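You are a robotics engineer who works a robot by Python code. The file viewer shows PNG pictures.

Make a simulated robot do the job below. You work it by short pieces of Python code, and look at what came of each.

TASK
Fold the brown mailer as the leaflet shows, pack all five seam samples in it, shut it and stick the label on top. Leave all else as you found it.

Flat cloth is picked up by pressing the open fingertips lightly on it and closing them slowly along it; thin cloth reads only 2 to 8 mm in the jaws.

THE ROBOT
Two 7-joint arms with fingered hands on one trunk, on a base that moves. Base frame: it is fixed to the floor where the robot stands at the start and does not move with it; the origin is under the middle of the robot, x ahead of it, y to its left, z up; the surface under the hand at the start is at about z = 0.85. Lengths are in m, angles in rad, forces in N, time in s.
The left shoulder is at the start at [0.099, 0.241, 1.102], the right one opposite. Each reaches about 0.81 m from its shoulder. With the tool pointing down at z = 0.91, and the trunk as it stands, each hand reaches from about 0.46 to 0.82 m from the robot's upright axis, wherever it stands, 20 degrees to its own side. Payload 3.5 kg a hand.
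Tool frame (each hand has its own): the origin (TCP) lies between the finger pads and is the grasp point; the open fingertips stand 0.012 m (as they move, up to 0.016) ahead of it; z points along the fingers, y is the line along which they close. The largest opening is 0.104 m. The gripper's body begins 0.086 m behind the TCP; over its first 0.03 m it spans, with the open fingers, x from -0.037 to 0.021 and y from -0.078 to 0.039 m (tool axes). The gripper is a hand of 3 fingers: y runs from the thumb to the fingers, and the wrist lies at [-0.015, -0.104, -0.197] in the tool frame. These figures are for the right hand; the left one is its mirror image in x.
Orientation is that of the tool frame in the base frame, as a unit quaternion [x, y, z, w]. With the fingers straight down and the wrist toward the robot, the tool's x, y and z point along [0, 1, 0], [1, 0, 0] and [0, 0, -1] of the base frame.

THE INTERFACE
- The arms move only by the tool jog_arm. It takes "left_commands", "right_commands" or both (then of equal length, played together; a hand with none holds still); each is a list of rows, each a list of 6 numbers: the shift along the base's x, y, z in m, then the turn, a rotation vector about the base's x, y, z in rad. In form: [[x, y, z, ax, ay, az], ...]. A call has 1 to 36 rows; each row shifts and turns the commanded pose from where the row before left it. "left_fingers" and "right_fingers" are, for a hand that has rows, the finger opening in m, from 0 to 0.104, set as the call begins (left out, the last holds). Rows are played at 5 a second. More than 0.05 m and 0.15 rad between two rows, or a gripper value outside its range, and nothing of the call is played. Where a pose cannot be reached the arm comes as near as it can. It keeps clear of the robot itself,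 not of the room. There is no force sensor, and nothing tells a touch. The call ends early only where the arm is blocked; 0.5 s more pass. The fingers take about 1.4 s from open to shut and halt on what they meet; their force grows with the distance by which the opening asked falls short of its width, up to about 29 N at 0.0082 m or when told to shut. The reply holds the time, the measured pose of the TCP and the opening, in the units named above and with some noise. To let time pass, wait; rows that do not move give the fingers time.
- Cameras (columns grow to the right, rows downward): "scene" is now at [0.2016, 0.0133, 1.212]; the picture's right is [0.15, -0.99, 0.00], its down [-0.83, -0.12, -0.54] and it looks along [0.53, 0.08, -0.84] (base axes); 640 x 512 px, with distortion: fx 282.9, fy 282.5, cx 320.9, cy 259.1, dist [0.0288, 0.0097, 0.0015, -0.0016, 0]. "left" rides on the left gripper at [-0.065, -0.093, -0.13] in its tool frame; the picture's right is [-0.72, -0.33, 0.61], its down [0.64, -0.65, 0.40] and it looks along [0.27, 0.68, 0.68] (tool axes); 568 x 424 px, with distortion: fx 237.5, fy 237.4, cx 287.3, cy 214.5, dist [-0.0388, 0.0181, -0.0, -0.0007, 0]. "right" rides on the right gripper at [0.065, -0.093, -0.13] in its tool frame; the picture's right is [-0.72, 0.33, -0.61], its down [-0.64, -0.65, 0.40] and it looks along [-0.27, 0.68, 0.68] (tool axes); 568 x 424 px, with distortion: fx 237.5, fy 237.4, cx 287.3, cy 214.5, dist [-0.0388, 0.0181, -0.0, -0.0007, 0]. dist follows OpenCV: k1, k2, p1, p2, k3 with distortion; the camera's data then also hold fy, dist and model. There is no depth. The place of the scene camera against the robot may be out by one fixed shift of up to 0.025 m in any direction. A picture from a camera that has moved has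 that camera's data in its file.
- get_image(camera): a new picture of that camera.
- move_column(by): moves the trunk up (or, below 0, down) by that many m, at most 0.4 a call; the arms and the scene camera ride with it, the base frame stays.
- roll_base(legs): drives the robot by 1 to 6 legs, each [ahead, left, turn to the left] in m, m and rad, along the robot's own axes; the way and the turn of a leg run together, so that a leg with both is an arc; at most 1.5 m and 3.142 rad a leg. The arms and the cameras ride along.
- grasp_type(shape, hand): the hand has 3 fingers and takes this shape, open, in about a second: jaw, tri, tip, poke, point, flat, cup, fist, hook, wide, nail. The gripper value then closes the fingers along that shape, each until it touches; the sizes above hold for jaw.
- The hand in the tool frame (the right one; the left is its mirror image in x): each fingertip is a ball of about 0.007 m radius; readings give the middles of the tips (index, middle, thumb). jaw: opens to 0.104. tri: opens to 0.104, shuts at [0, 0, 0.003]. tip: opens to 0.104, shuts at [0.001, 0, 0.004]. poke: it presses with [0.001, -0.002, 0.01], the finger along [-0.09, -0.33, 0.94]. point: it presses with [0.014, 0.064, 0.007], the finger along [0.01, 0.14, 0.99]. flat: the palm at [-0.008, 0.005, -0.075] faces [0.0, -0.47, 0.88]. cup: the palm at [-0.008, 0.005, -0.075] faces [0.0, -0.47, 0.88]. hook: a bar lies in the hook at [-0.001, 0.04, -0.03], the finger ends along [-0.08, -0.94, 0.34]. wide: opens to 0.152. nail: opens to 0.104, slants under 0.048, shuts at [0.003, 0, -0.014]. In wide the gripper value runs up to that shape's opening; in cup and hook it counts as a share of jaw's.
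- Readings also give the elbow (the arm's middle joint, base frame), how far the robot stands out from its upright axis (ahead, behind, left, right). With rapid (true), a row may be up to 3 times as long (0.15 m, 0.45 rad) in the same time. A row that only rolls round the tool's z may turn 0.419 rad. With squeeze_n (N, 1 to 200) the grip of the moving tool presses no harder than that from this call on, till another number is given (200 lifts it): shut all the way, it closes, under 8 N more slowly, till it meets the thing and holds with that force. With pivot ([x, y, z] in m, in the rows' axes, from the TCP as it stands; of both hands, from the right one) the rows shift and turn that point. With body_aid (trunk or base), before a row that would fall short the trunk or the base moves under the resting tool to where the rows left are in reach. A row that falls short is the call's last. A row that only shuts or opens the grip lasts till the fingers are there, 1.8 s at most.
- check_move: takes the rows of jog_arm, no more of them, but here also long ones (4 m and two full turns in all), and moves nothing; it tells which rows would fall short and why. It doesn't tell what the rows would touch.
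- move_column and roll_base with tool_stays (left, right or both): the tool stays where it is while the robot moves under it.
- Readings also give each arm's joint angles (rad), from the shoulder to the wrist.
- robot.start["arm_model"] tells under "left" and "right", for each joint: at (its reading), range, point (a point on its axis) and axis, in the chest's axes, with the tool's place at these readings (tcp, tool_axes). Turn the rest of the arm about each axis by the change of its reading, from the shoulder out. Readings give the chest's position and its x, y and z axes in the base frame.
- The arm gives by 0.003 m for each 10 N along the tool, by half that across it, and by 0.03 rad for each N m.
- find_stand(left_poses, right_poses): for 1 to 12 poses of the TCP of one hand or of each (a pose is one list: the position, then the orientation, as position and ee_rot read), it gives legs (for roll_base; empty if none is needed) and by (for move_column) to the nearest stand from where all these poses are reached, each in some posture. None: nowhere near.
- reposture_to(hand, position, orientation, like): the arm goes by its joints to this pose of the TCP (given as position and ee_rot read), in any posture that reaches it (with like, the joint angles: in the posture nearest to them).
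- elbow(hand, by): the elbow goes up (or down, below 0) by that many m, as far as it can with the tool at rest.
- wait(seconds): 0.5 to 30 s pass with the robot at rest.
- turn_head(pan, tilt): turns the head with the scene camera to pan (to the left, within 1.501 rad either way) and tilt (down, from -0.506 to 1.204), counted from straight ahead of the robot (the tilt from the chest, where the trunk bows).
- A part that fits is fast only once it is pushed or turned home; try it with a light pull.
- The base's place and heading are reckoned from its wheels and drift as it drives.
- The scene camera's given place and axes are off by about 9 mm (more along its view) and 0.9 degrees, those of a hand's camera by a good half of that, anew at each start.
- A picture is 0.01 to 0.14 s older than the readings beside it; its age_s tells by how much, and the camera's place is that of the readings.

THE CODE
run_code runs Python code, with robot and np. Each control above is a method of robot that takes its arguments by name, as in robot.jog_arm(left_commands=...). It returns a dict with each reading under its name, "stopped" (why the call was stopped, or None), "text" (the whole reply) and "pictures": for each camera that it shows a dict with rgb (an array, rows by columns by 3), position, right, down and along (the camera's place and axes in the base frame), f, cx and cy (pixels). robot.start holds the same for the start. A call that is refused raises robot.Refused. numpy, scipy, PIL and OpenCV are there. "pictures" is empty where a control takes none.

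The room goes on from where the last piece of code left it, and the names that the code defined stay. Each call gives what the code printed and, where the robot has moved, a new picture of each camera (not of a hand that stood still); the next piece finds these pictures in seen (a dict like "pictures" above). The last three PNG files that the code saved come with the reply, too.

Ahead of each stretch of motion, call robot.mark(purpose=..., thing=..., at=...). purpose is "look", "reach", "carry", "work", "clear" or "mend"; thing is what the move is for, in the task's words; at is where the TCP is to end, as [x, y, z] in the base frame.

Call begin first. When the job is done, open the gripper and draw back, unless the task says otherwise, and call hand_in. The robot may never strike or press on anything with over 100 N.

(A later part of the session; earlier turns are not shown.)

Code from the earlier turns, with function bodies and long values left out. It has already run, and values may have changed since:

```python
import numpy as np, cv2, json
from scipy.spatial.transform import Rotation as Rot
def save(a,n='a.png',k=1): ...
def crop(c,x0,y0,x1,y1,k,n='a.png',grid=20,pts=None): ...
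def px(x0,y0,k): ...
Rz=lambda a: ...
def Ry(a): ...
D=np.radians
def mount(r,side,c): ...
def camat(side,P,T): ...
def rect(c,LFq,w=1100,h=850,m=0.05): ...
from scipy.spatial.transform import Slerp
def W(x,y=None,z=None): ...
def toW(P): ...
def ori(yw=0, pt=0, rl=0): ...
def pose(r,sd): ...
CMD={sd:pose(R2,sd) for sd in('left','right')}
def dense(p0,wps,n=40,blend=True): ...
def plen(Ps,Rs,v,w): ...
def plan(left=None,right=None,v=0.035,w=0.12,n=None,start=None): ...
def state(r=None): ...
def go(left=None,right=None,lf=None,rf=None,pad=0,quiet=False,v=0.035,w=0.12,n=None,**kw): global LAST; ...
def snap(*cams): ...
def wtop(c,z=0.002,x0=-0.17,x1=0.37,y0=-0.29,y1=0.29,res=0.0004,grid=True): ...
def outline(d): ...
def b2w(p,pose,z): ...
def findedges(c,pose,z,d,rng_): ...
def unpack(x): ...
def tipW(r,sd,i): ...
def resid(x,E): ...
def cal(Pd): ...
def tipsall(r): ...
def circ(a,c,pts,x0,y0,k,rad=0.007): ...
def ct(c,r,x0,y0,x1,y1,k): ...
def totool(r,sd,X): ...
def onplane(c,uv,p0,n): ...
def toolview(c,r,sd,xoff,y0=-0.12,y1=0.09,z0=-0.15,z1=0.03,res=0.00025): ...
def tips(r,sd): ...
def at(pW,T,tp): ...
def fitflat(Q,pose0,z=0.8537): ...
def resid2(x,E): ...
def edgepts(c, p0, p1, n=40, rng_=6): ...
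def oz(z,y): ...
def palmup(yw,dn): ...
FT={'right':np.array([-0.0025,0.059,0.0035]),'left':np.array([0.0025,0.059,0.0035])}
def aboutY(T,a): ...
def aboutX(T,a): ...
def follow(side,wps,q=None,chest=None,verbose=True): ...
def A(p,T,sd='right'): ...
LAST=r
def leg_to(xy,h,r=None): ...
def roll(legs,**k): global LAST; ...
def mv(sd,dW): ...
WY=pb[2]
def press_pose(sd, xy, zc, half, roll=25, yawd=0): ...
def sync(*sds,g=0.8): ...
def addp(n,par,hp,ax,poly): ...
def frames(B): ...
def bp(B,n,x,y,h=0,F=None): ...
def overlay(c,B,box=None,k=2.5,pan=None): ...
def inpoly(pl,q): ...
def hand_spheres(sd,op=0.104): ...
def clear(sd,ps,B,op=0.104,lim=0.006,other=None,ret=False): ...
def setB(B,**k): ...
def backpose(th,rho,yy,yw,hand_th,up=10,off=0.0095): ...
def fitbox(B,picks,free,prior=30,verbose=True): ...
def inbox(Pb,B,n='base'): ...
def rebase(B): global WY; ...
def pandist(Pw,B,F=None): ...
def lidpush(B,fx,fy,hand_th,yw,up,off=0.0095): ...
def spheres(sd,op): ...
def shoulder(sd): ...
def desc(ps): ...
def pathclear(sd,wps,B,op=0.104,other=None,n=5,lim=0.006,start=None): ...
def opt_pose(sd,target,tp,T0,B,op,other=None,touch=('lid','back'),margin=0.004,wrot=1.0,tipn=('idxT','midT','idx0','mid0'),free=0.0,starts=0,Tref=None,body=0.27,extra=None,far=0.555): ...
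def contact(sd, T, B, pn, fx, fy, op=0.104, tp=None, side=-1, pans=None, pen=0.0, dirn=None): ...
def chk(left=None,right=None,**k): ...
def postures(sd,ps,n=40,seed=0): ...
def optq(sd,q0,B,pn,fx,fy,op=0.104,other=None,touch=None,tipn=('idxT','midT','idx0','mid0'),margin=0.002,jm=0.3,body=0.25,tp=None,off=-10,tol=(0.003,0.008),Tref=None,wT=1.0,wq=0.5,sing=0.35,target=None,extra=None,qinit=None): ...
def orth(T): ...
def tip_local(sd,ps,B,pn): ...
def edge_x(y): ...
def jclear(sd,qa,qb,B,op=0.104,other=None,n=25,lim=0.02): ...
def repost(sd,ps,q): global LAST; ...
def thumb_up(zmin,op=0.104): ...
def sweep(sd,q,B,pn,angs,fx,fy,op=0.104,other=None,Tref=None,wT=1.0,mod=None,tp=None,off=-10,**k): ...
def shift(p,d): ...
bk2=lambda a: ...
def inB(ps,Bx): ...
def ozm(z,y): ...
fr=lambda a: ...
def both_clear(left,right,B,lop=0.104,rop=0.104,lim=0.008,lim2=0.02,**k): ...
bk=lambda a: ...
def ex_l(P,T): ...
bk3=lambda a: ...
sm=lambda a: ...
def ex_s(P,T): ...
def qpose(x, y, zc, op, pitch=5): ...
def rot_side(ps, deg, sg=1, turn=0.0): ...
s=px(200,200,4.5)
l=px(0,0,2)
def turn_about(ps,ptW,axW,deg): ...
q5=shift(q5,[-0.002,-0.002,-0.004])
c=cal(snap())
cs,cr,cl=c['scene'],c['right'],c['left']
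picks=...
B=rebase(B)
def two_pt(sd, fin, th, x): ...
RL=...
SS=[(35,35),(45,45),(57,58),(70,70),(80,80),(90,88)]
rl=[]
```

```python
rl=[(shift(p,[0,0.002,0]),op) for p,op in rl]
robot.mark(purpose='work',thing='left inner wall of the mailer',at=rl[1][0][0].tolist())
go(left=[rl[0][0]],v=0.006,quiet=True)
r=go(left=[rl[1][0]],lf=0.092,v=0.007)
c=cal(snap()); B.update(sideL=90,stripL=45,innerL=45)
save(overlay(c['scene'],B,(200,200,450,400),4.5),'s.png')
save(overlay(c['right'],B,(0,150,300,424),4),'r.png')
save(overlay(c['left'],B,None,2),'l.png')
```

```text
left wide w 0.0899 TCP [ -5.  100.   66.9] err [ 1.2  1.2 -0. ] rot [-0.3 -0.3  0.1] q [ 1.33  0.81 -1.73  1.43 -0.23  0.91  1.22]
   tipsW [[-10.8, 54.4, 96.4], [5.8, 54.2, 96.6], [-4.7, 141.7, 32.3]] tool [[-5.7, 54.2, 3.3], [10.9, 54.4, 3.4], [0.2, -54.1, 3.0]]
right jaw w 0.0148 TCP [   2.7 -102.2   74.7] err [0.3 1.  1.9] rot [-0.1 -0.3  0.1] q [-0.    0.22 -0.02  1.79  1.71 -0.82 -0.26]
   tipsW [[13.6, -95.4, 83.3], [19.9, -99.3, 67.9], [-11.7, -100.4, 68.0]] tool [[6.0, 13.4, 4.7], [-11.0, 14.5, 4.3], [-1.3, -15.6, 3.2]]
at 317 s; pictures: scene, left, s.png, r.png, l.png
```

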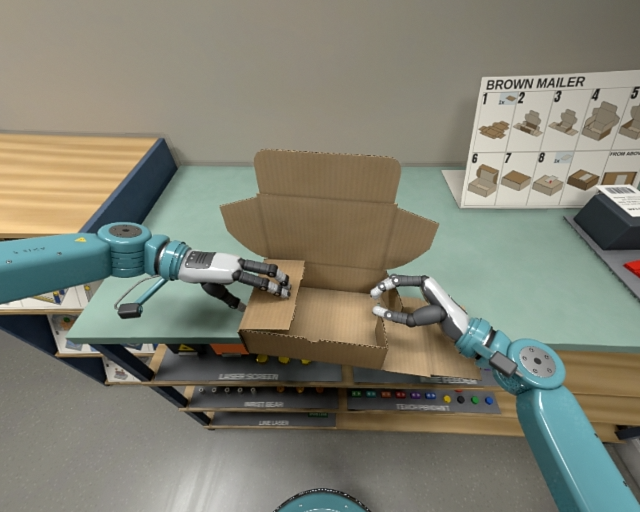

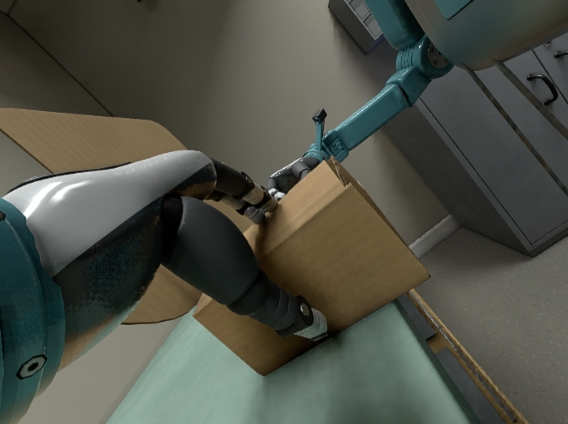

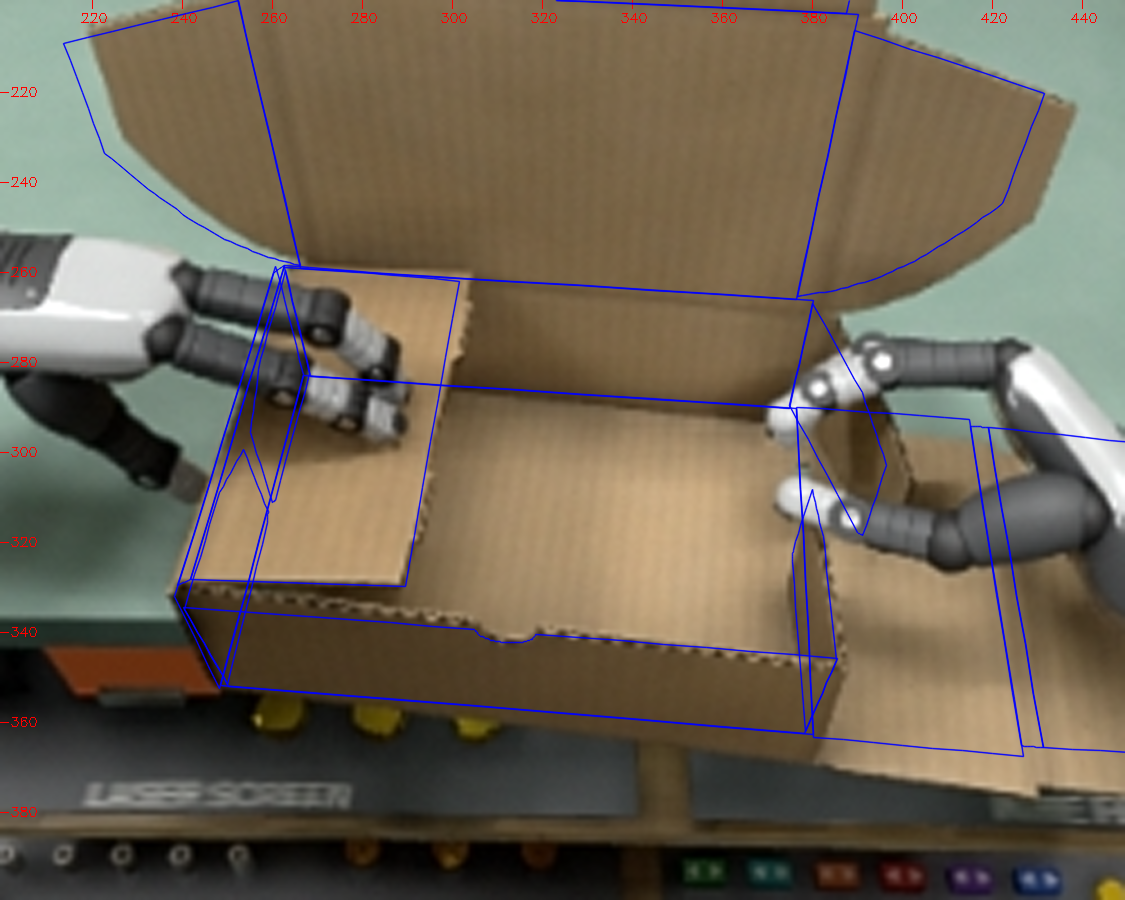

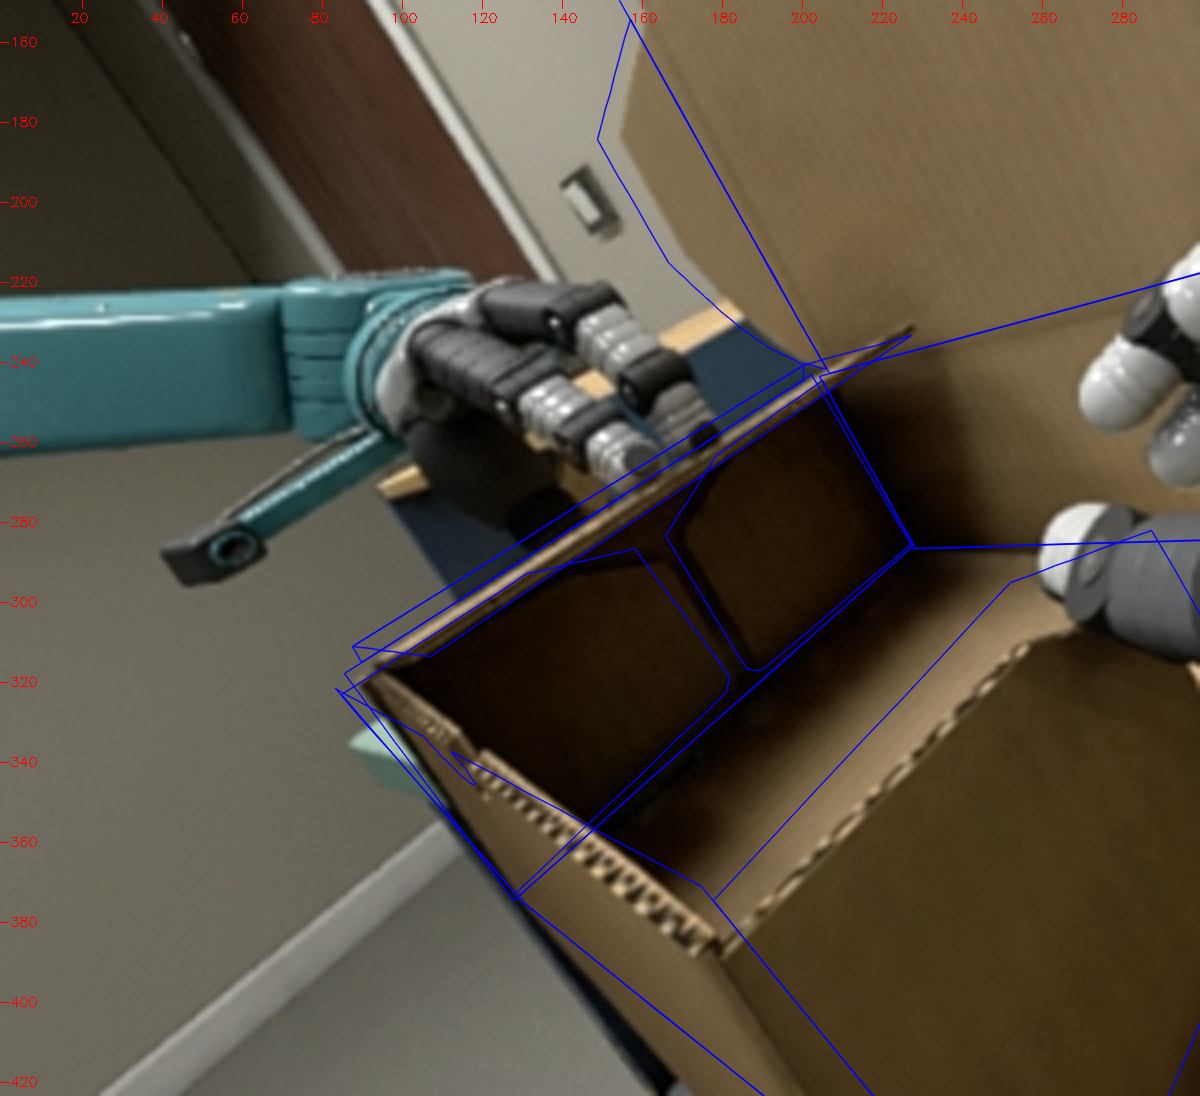

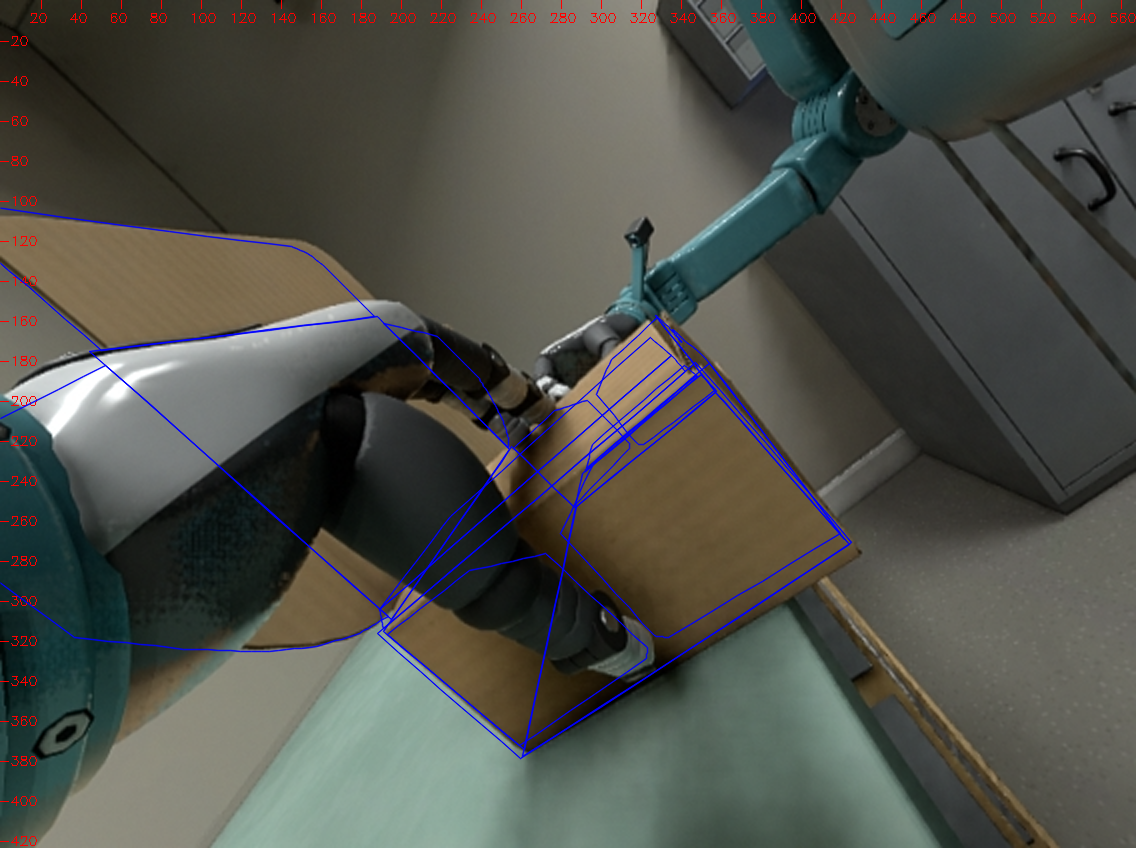

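```python
cs,cr,cl=c['scene'],c['right'],c['left']
r4=px(0,150,4)
picks=[(cs,'innerL',-70,278,s(405,583)),(cs,'innerL',70,278,s(472,273)),(cs,'wingL',271,174.7,s(85,25)),(cs,'wingR',271,-174.7,s(1076,106)),(cs,'sideR',-77,-195,s(1037,797)),(cs,'front',-153,-113,s(845,668)),(cs,'front',-153,113,s(178,590)),(cs,'front',-143,0,s(510,645)),(cs,'front',-76,-113,s(815,763)),
(cr,'innerL',70,278,r4(913,326)),(cr,'front',-153,-113,r4(720,950)),(cr,'front',-153,113,r4(365,675)),
(cl,'sideL',-77,116.5,l(860,552)),(cl,'sideL',77,116.5,l(527,751)),(cl,'sideL',-77,195,l(706,364)),(cl,'sideL',77,195,l(388,630))]
B=fitbox(B,picks,['x','y','yaw','front','back','lid','sideL','stripL','innerL'])
crop(cl,290,135,400,225,9,'l.png'); crop(cs,230,245,320,350,10,'s.png')
```

```text
{'x': -5.0, 'y': -3.9, 'yaw': -2.3, 'front': 91.7, 'back': 87.5, 'lid': 0.0, 'sideL': 89.1, 'stripL': 50.5, 'innerL': 35.9} res [[-0.6, 1.3], [-0.3, 1.6], [1.4, 1.3], [-1.7, 0.0], [-1.4, -1.3], [-1.0, -0.1], [2.8, 0.4], [-0.2, -0.8], [-1.7, -0.9], [-2.0, -0.8], [-11.0, -8.3], [-0.5, -0.8], [-4.4, -5.6], [-1.2, -4.5], [-4.7, -0.8], [-1.5, -3.3]]
at 317 s; pictures: l.png, s.png
```

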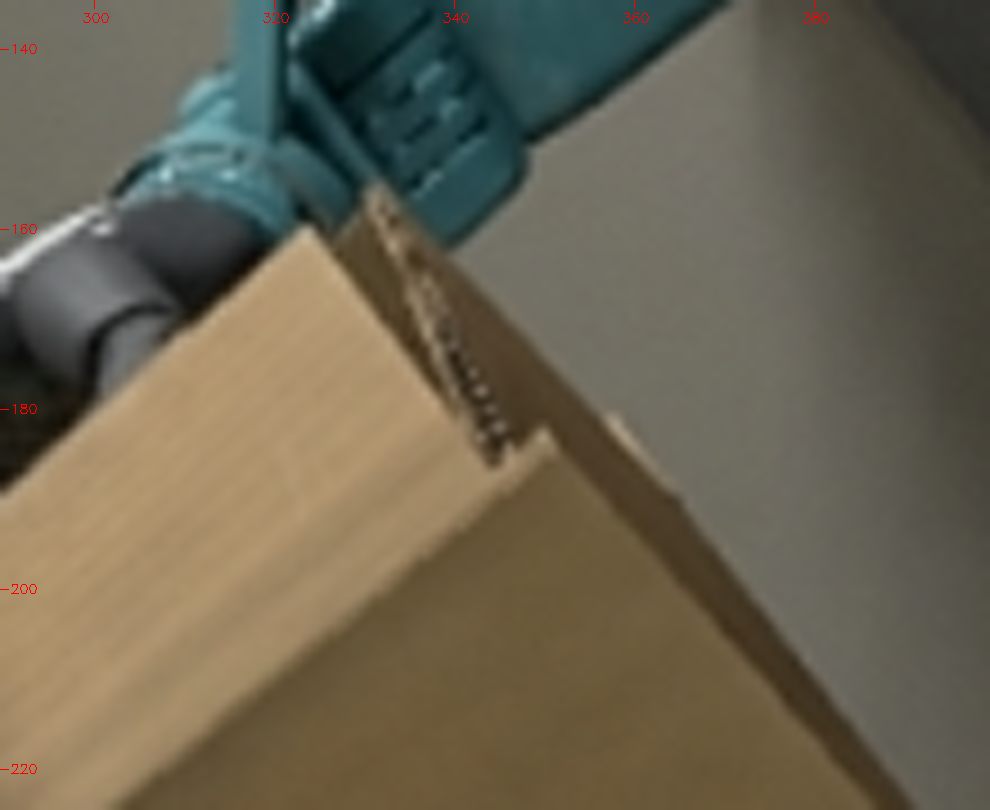

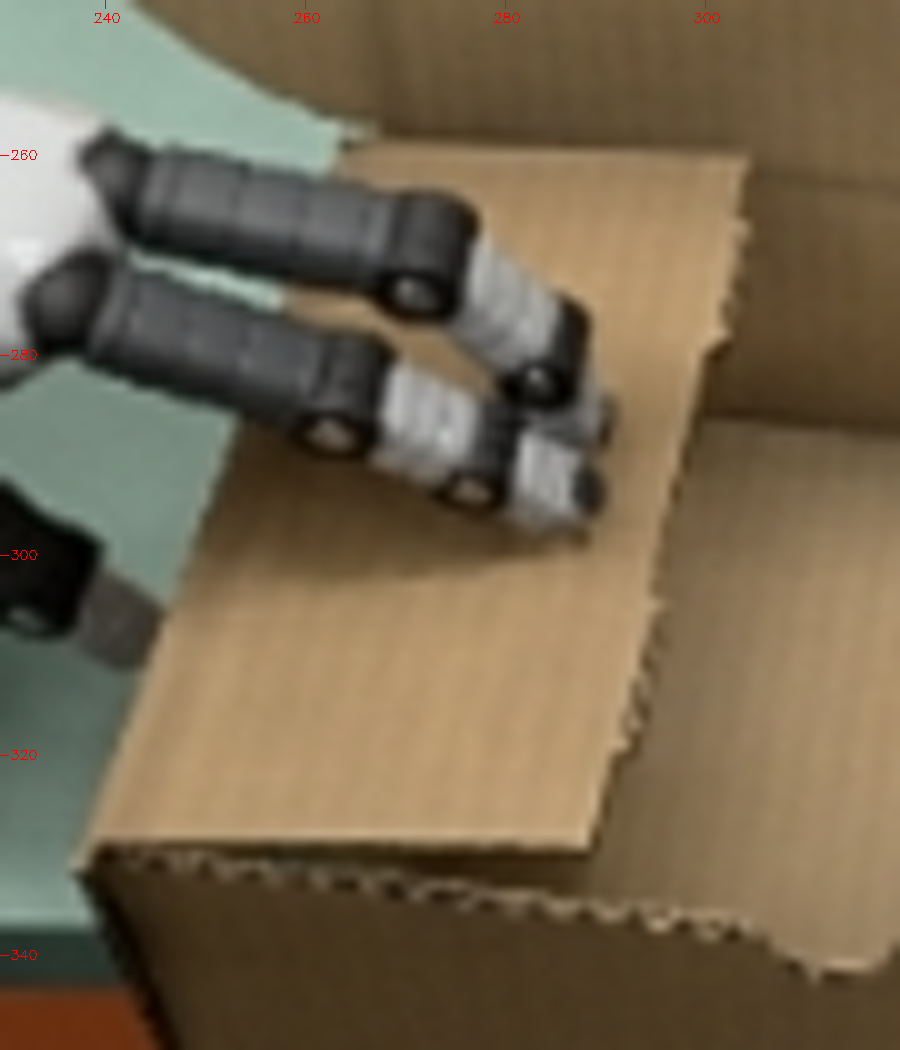

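```python
B.update(y=-2.8); B=rebase(B); print(tip_local('left',pose(LAST,'left'),B,'innerL'))
rl=[]
for (f,t) in RL:
    ps,op=two_pt('left',f,t,0); rl.append((shift(ps,[-0.001,0,0]),op))
tp_=toW(pose(LAST,'right')[0]); print(tp_)
q6=turn_about(CMD['right'],[tp_[0]+0.03,-0.125,0.07],[0,1,0],4.0)
robot.mark(purpose='work',thing='left inner wall of the mailer',at=rl[2][0][0].tolist())
go(right=[q6],n=1,quiet=True)
pm=((rl[1][0][0]+rl[2][0][0])/2,Slerp([0,1],Rot.from_matrix([rl[1][0][1],rl[2][0][1]]))(0.5).as_matrix())
go(left=[pm],lf=0.079,n=2,quiet=True)
r=go(left=[rl[2][0]],lf=rl[2][1],n=2)
c=cal(snap()); B.update(sideL=90,stripL=60,innerL=55,front=88)
save(overlay(c['scene'],B,(200,200,450,400),4.5),'s.png')
save(overlay(c['right'],B,(0,150,300,424),4),'r.png')
save(overlay(c['left'],B,None,2),'l.png')
```

```text
[  0.2 262.1  -8.7]
[ 0.0117 -0.099   0.0747]
left wide w 0.0682 TCP [-0.2 94.8 55.8] err [2.1 2.3 1.3] rot [-0.   0.   0.2] q [ 1.48  0.75 -1.87  1.48 -0.39  0.8   1.41]
   tipsW [[-5.9, 54.3, 69.4], [10.6, 54.5, 70.0], [-1.4, 128.2, 37.2]] tool [[-5.8, 42.5, 4.5], [10.7, 42.6, 3.9], [-1.1, -38.1, 3.0]]
right jaw w 0.0144 TCP [ 12.5 -98.4  77.4] err [0.8 1.6 2.5] rot [-0.1 -0.5  0.1] q [ 0.    0.27 -0.06  1.81  1.68 -0.78 -0.15]
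   tipsW [[23.6, -91.2, 85.3], [29.6, -95.3, 70.1], [-2.8, -97.4, 72.7]] tool [[6.0, 13.4, 4.7], [-10.7, 15.1, 3.7], [-0.3, -15.8, 2.9]]
at 320 s; pictures: scene, right, left, s.png, r.png, l.png
```

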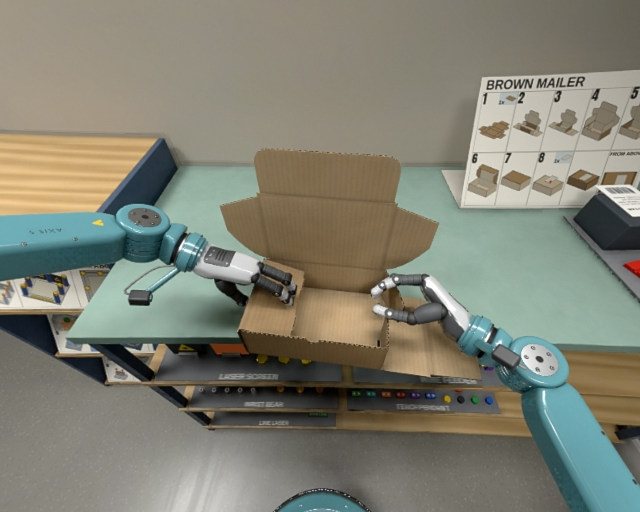

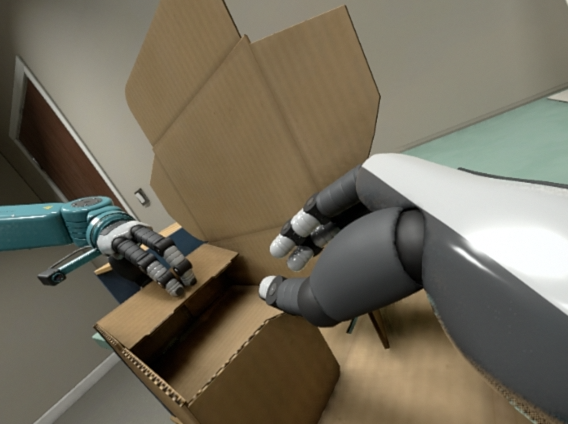

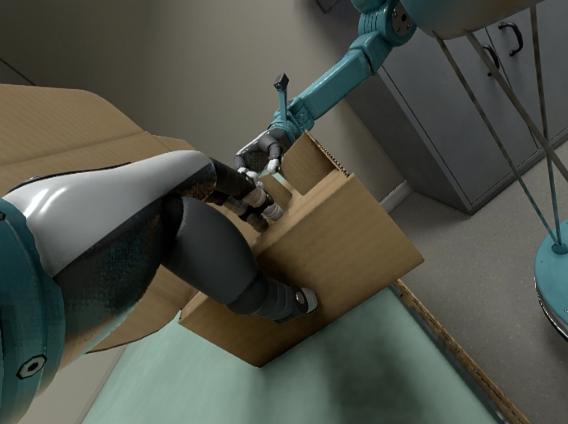

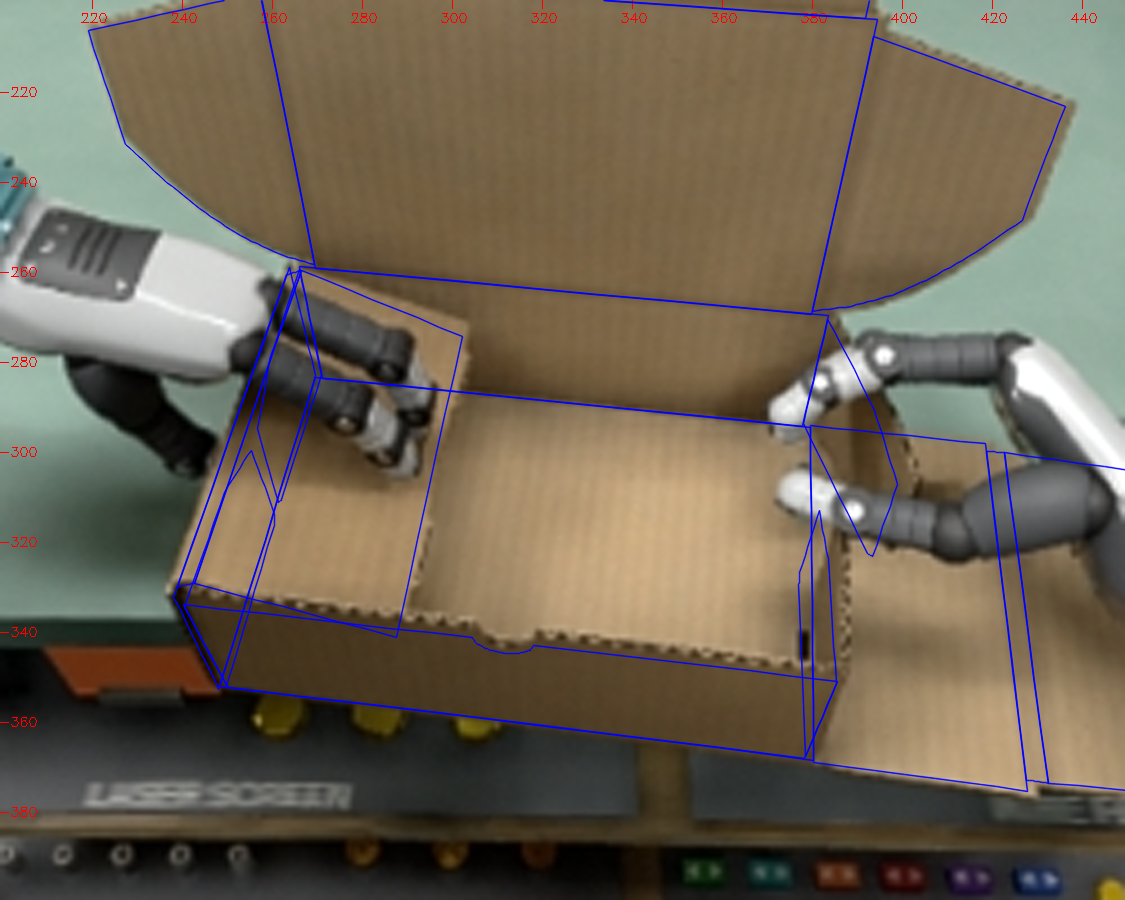

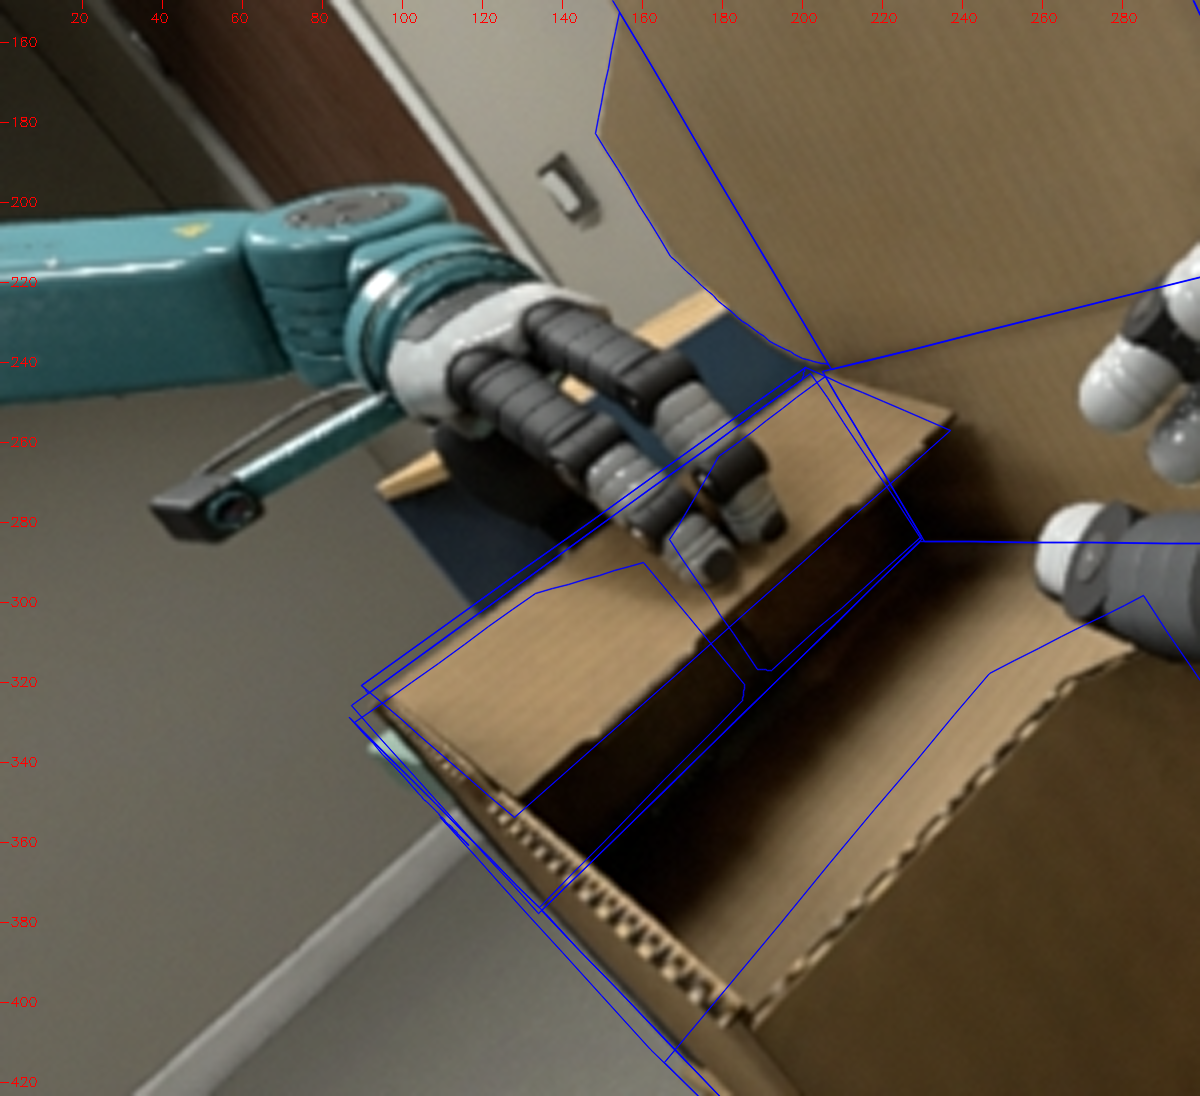

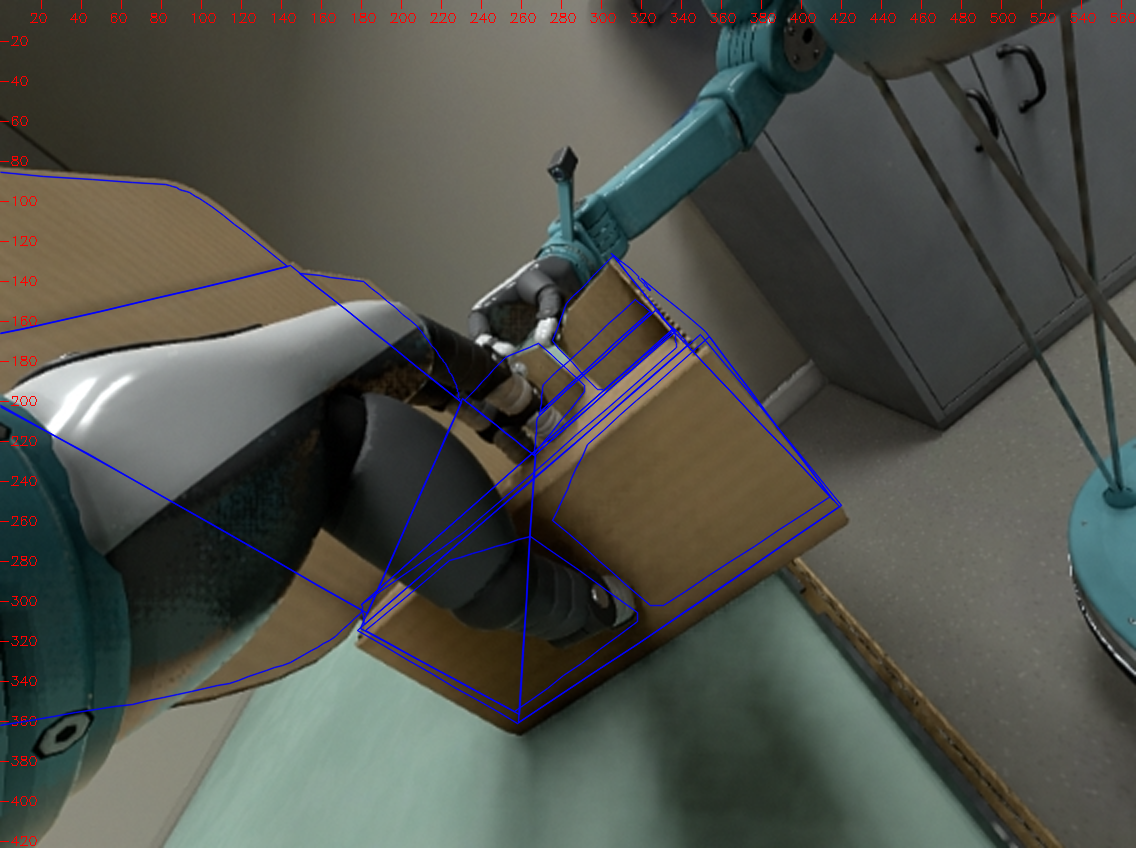

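```python
def roll_pt(S,rad):
    a=D(min(90,S/2+3)); h=np.array([116.5-8*np.sin(a),80.7+8*np.cos(a)]); d=np.array([-np.sin(D(S)),np.cos(D(S))]); n=np.array([np.cos(D(S)),np.sin(D(S))])
    return h+rad*d+8.5*n
seq=[]
for S,rad in((127,56),(139,55),(151,53),(162,52)):
    f=roll_pt(S,rad); ps,op=two_pt('left',f+[1.5,0],(128,35),0); seq.append((shift(ps,[-0.001,-0.001,0]),op)); print(S,f.round(),round(op,3),desc(ps))
robot.mark(purpose='work',thing='left inner wall of the mailer',at=seq[-1][0][0].tolist())
for ps,op in seq: r=go(left=[ps],lf=op,n=2,quiet=True)
state()
c=cal(snap()); B.update(sideL=90,stripL=84,innerL=78,front=91)
save(overlay(c['scene'],B,(200,200,450,400),4.5),'s.png')
save(overlay(c['right'],B,(0,150,300,424),4),'r.png')
save(overlay(c['left'],B,None,2),'l.png')
```

```text
127 [59. 57.] 0.056 ('P', [-1.0, 95.0, 49.0], 'z', [0.0, -0.31, -0.95], 'y', [0.0, -0.95, 0.31])
139 [66. 47.] 0.047 ('P', [-1.0, 99.0, 44.0], 'z', [0.0, -0.2, -0.98], 'y', [0.0, -0.98, 0.2])
151 [76. 40.] 0.037 ('P', [-1.0, 103.0, 41.0], 'z', [-0.0, -0.1, -1.0], 'y', [-0.0, -1.0, 0.1])
162 [84. 35.] 0.028 ('P', [-1.0, 107.0, 38.0], 'z', [-0.0, 0.01, -1.0], 'y', [0.0, -1.0, -0.01])
left wide w 0.0278 TCP [  0.3 106.8  37.4] err [ 2.6  0.8 -0.5] rot [-0.2 -0.3  0.1] q [ 1.82  0.56 -2.26  1.6  -0.66  0.59  1.82]
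   tipsW [[-5.4, 82.3, 33.2], [11.0, 82.2, 33.8], [0.5, 124.8, 34.0]] tool [[-5.8, 24.5, 4.1], [10.6, 24.6, 3.6], [0.2, -18.0, 3.5]]
right jaw w 0.0136 TCP [ 12.8 -98.7  77.1] err [1.1 1.3 2.2] rot [-0.1 -0.5  0.2] q [ 0.    0.27 -0.06  1.8   1.68 -0.78 -0.16]
   tipsW [[23.9, -91.4, 84.9], [28.8, -95.5, 69.1], [-1.7, -97.4, 72.7]] tool [[6.0, 13.4, 4.7], [-11.0, 13.9, 4.0], [-0.2, -14.9, 3.0]]
at 325 s; pictures: scene, left, s.png, r.png, l.png
```

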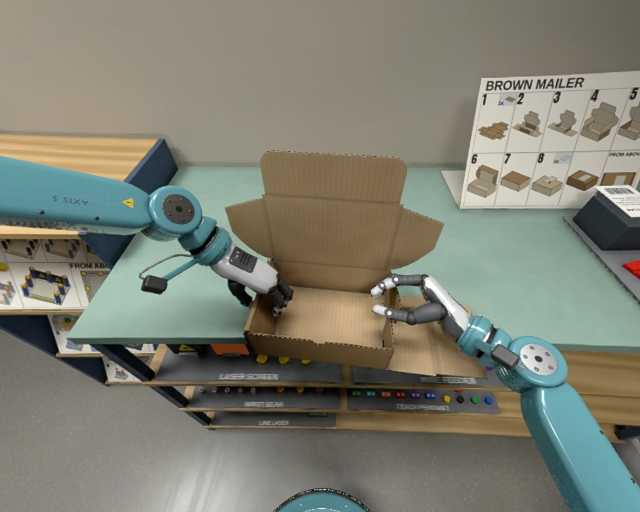

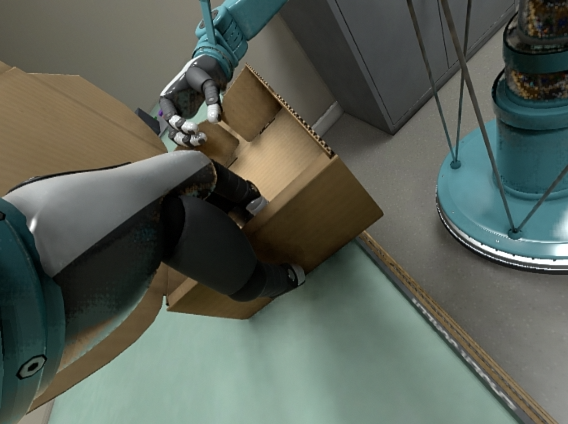

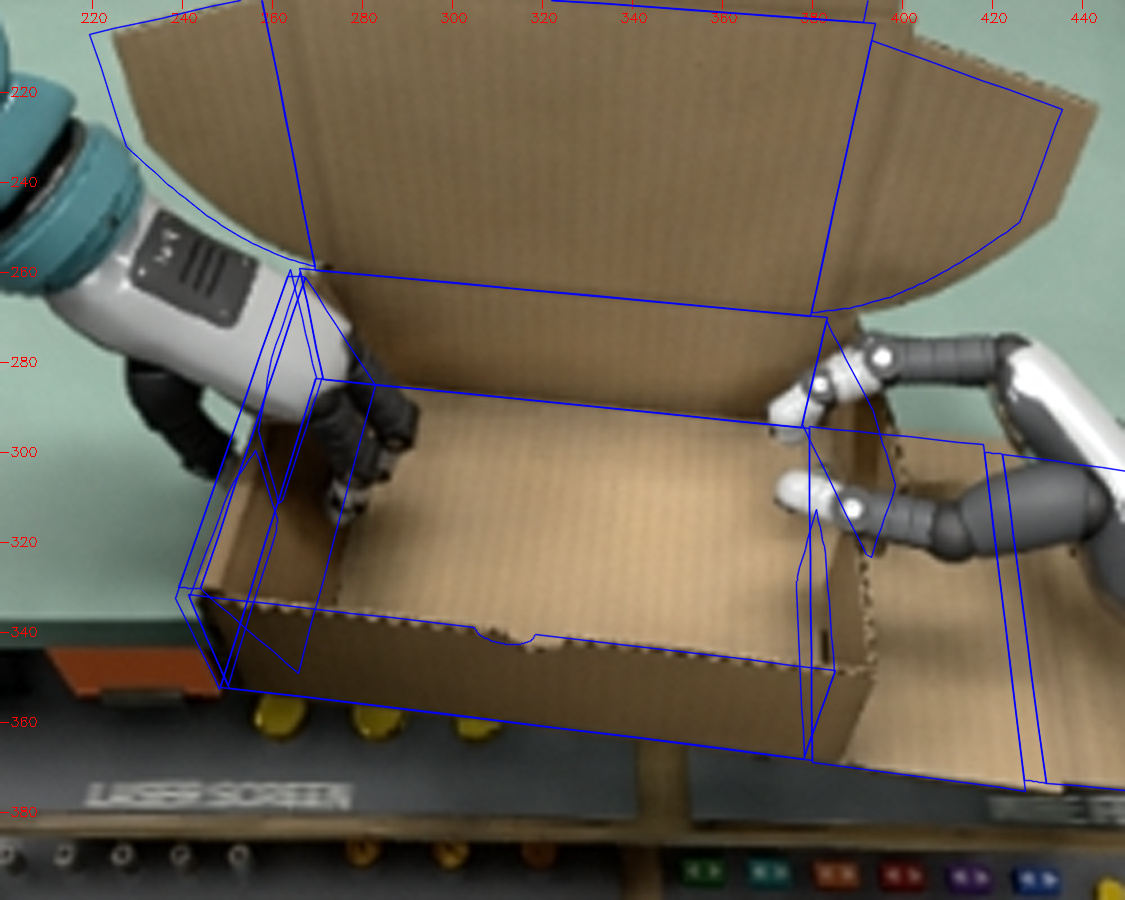

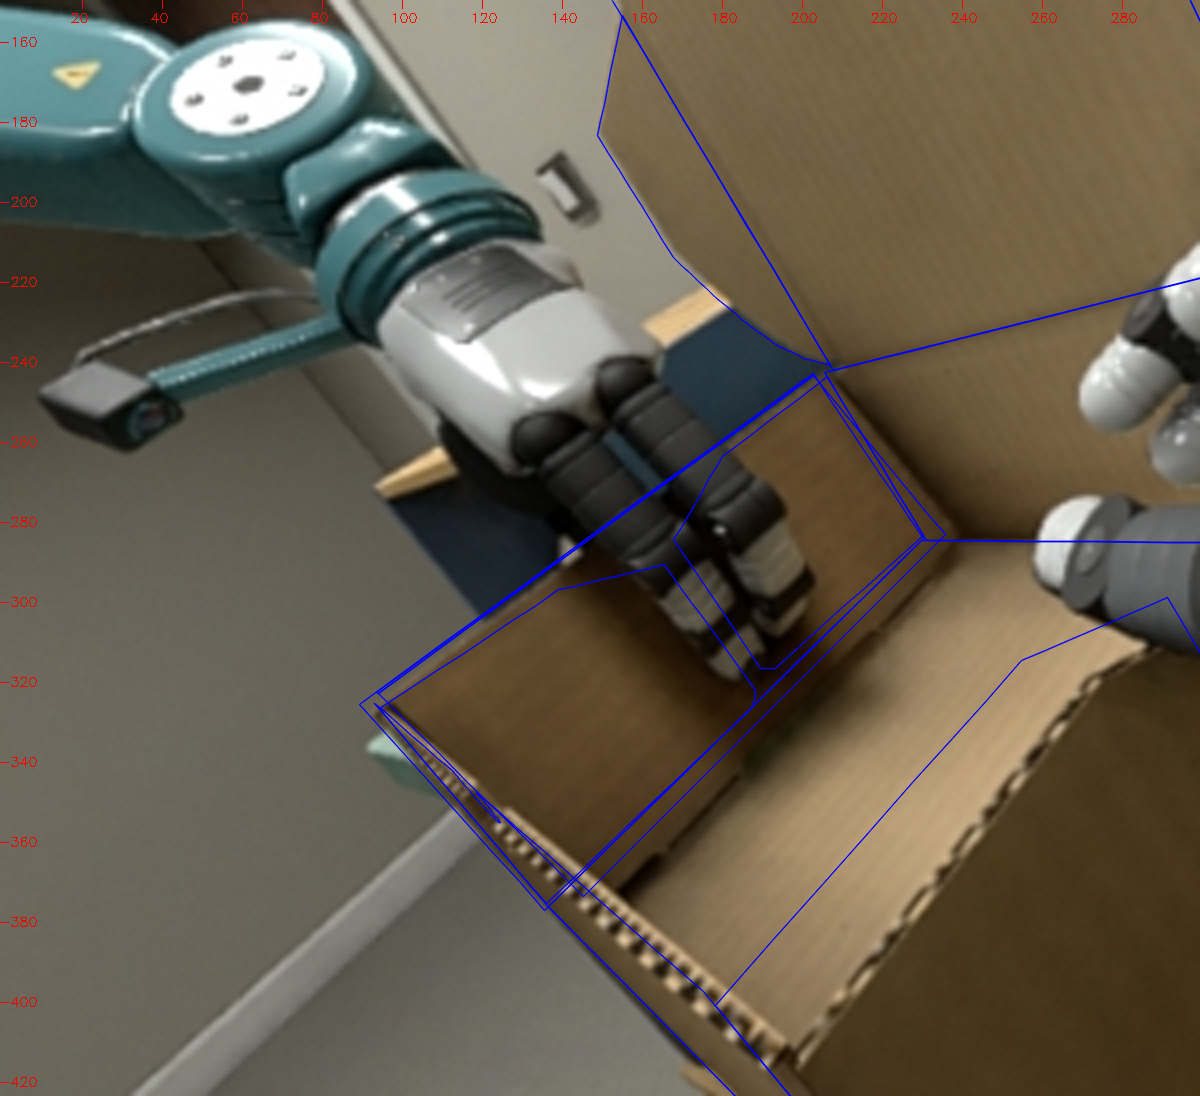

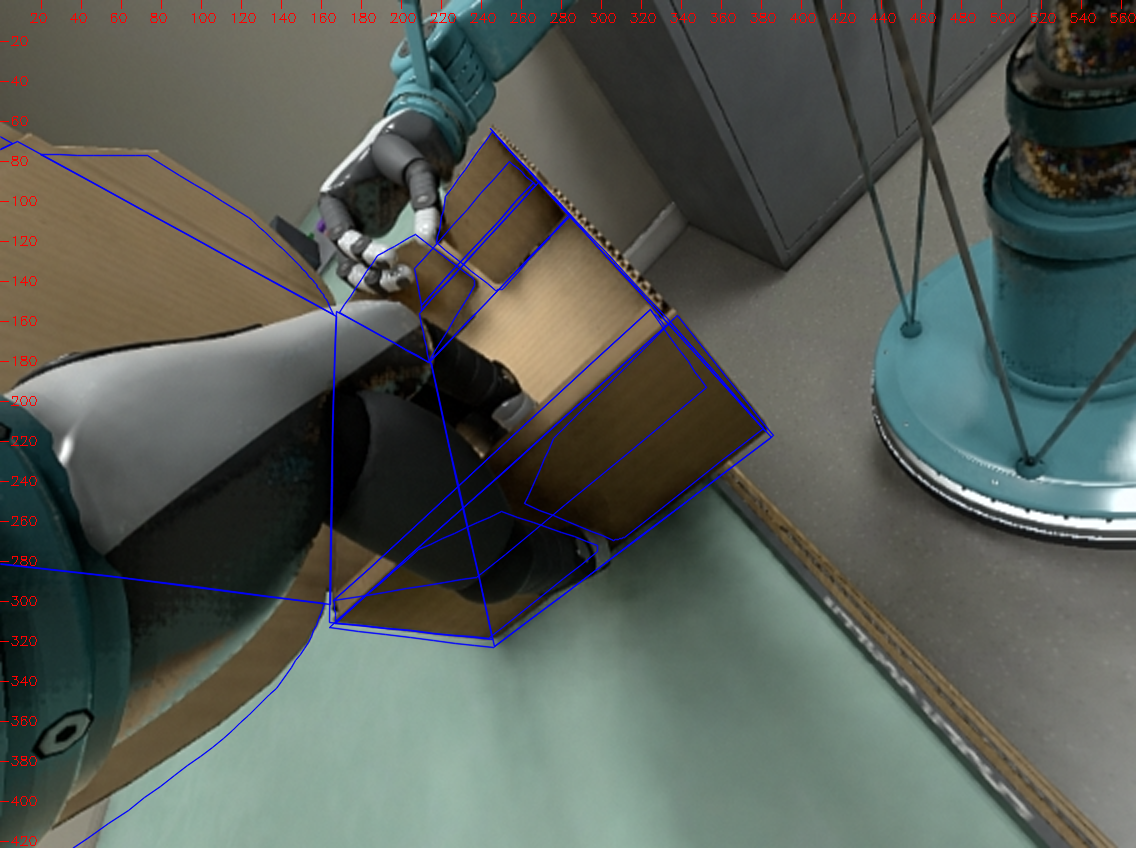

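```python
p=shift(CMD['left'],[0,-0.001,-0.002])
robot.mark(purpose='work',thing='left inner wall of the mailer',at=p[0].tolist())
go(left=[p],lf=0.018,n=2)
r=go(left=[shift(p,[0,0,-0.001])],lf=0.002,n=4)
c=cal(snap()); B.update(y=-8,sideL=90,stripL=90,innerL=90,front=91)
save(overlay(c['scene'],B,(200,200,450,400),4.5),'s.png')
crop(c['right'],60,200,260,400,5.5,'r.png')
save(overlay(c['left'],B,None,2),'l.png')
```

```text
left wide w 0.017 TCP [ -1.  106.   35.1] err [ 1.3  1.1 -0.8] rot [-0.2 -0.2  0.1] q [ 1.82  0.56 -2.26  1.6  -0.66  0.59  1.82]
   tipsW [[-7.1, 89.7, 32.0], [10.5, 89.6, 32.2], [-1.2, 115.3, 33.3]] tool [[-6.2, 16.3, 3.0], [11.4, 16.4, 2.9], [-0.2, -9.3, 1.8]]
right jaw w 0.0136 TCP [ 12.8 -98.8  76.8] err [1.2 1.2 1.9] rot [-0.1 -0.5  0.2] q [ 0.    0.27 -0.06  1.8   1.68 -0.78 -0.16]
   tipsW [[24.0, -91.5, 84.6], [28.9, -95.6, 68.8], [-1.6, -97.5, 72.4]] tool [[6.0, 13.4, 4.7], [-11.0, 13.9, 4.0], [-0.2, -14.9, 3.0]]
left wide w 0.0118 TCP [ -1.5 107.2  34.9] err [0.8 2.3 0. ] rot [-0.3 -0.2  0.2] q [ 1.82  0.56 -2.26  1.6  -0.66  0.59  1.82]
   tipsW [[-7.9, 94.0, 32.5], [10.0, 92.4, 32.3], [-2.0, 112.0, 33.9]] tool [[-6.5, 13.2, 2.4], [11.4, 14.9, 2.6], [-0.5, -4.8, 1.0]]
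right jaw w 0.0137 TCP [ 12.7 -98.6  76.9] err [1.1 1.4 2. ] rot [-0.1 -0.3  0.2] q [ 0.    0.27 -0.06  1.8   1.68 -0.78 -0.16]
   tipsW [[23.9, -91.3, 84.7], [28.7, -95.4, 68.9], [-1.8, -97.4, 72.5]] tool [[6.0, 13.4, 4.7], [-11.0, 13.9, 4.0], [-0.2, -14.9, 3.0]]
at 328 s; pictures: scene, left, s.png, r.png, l.png
```

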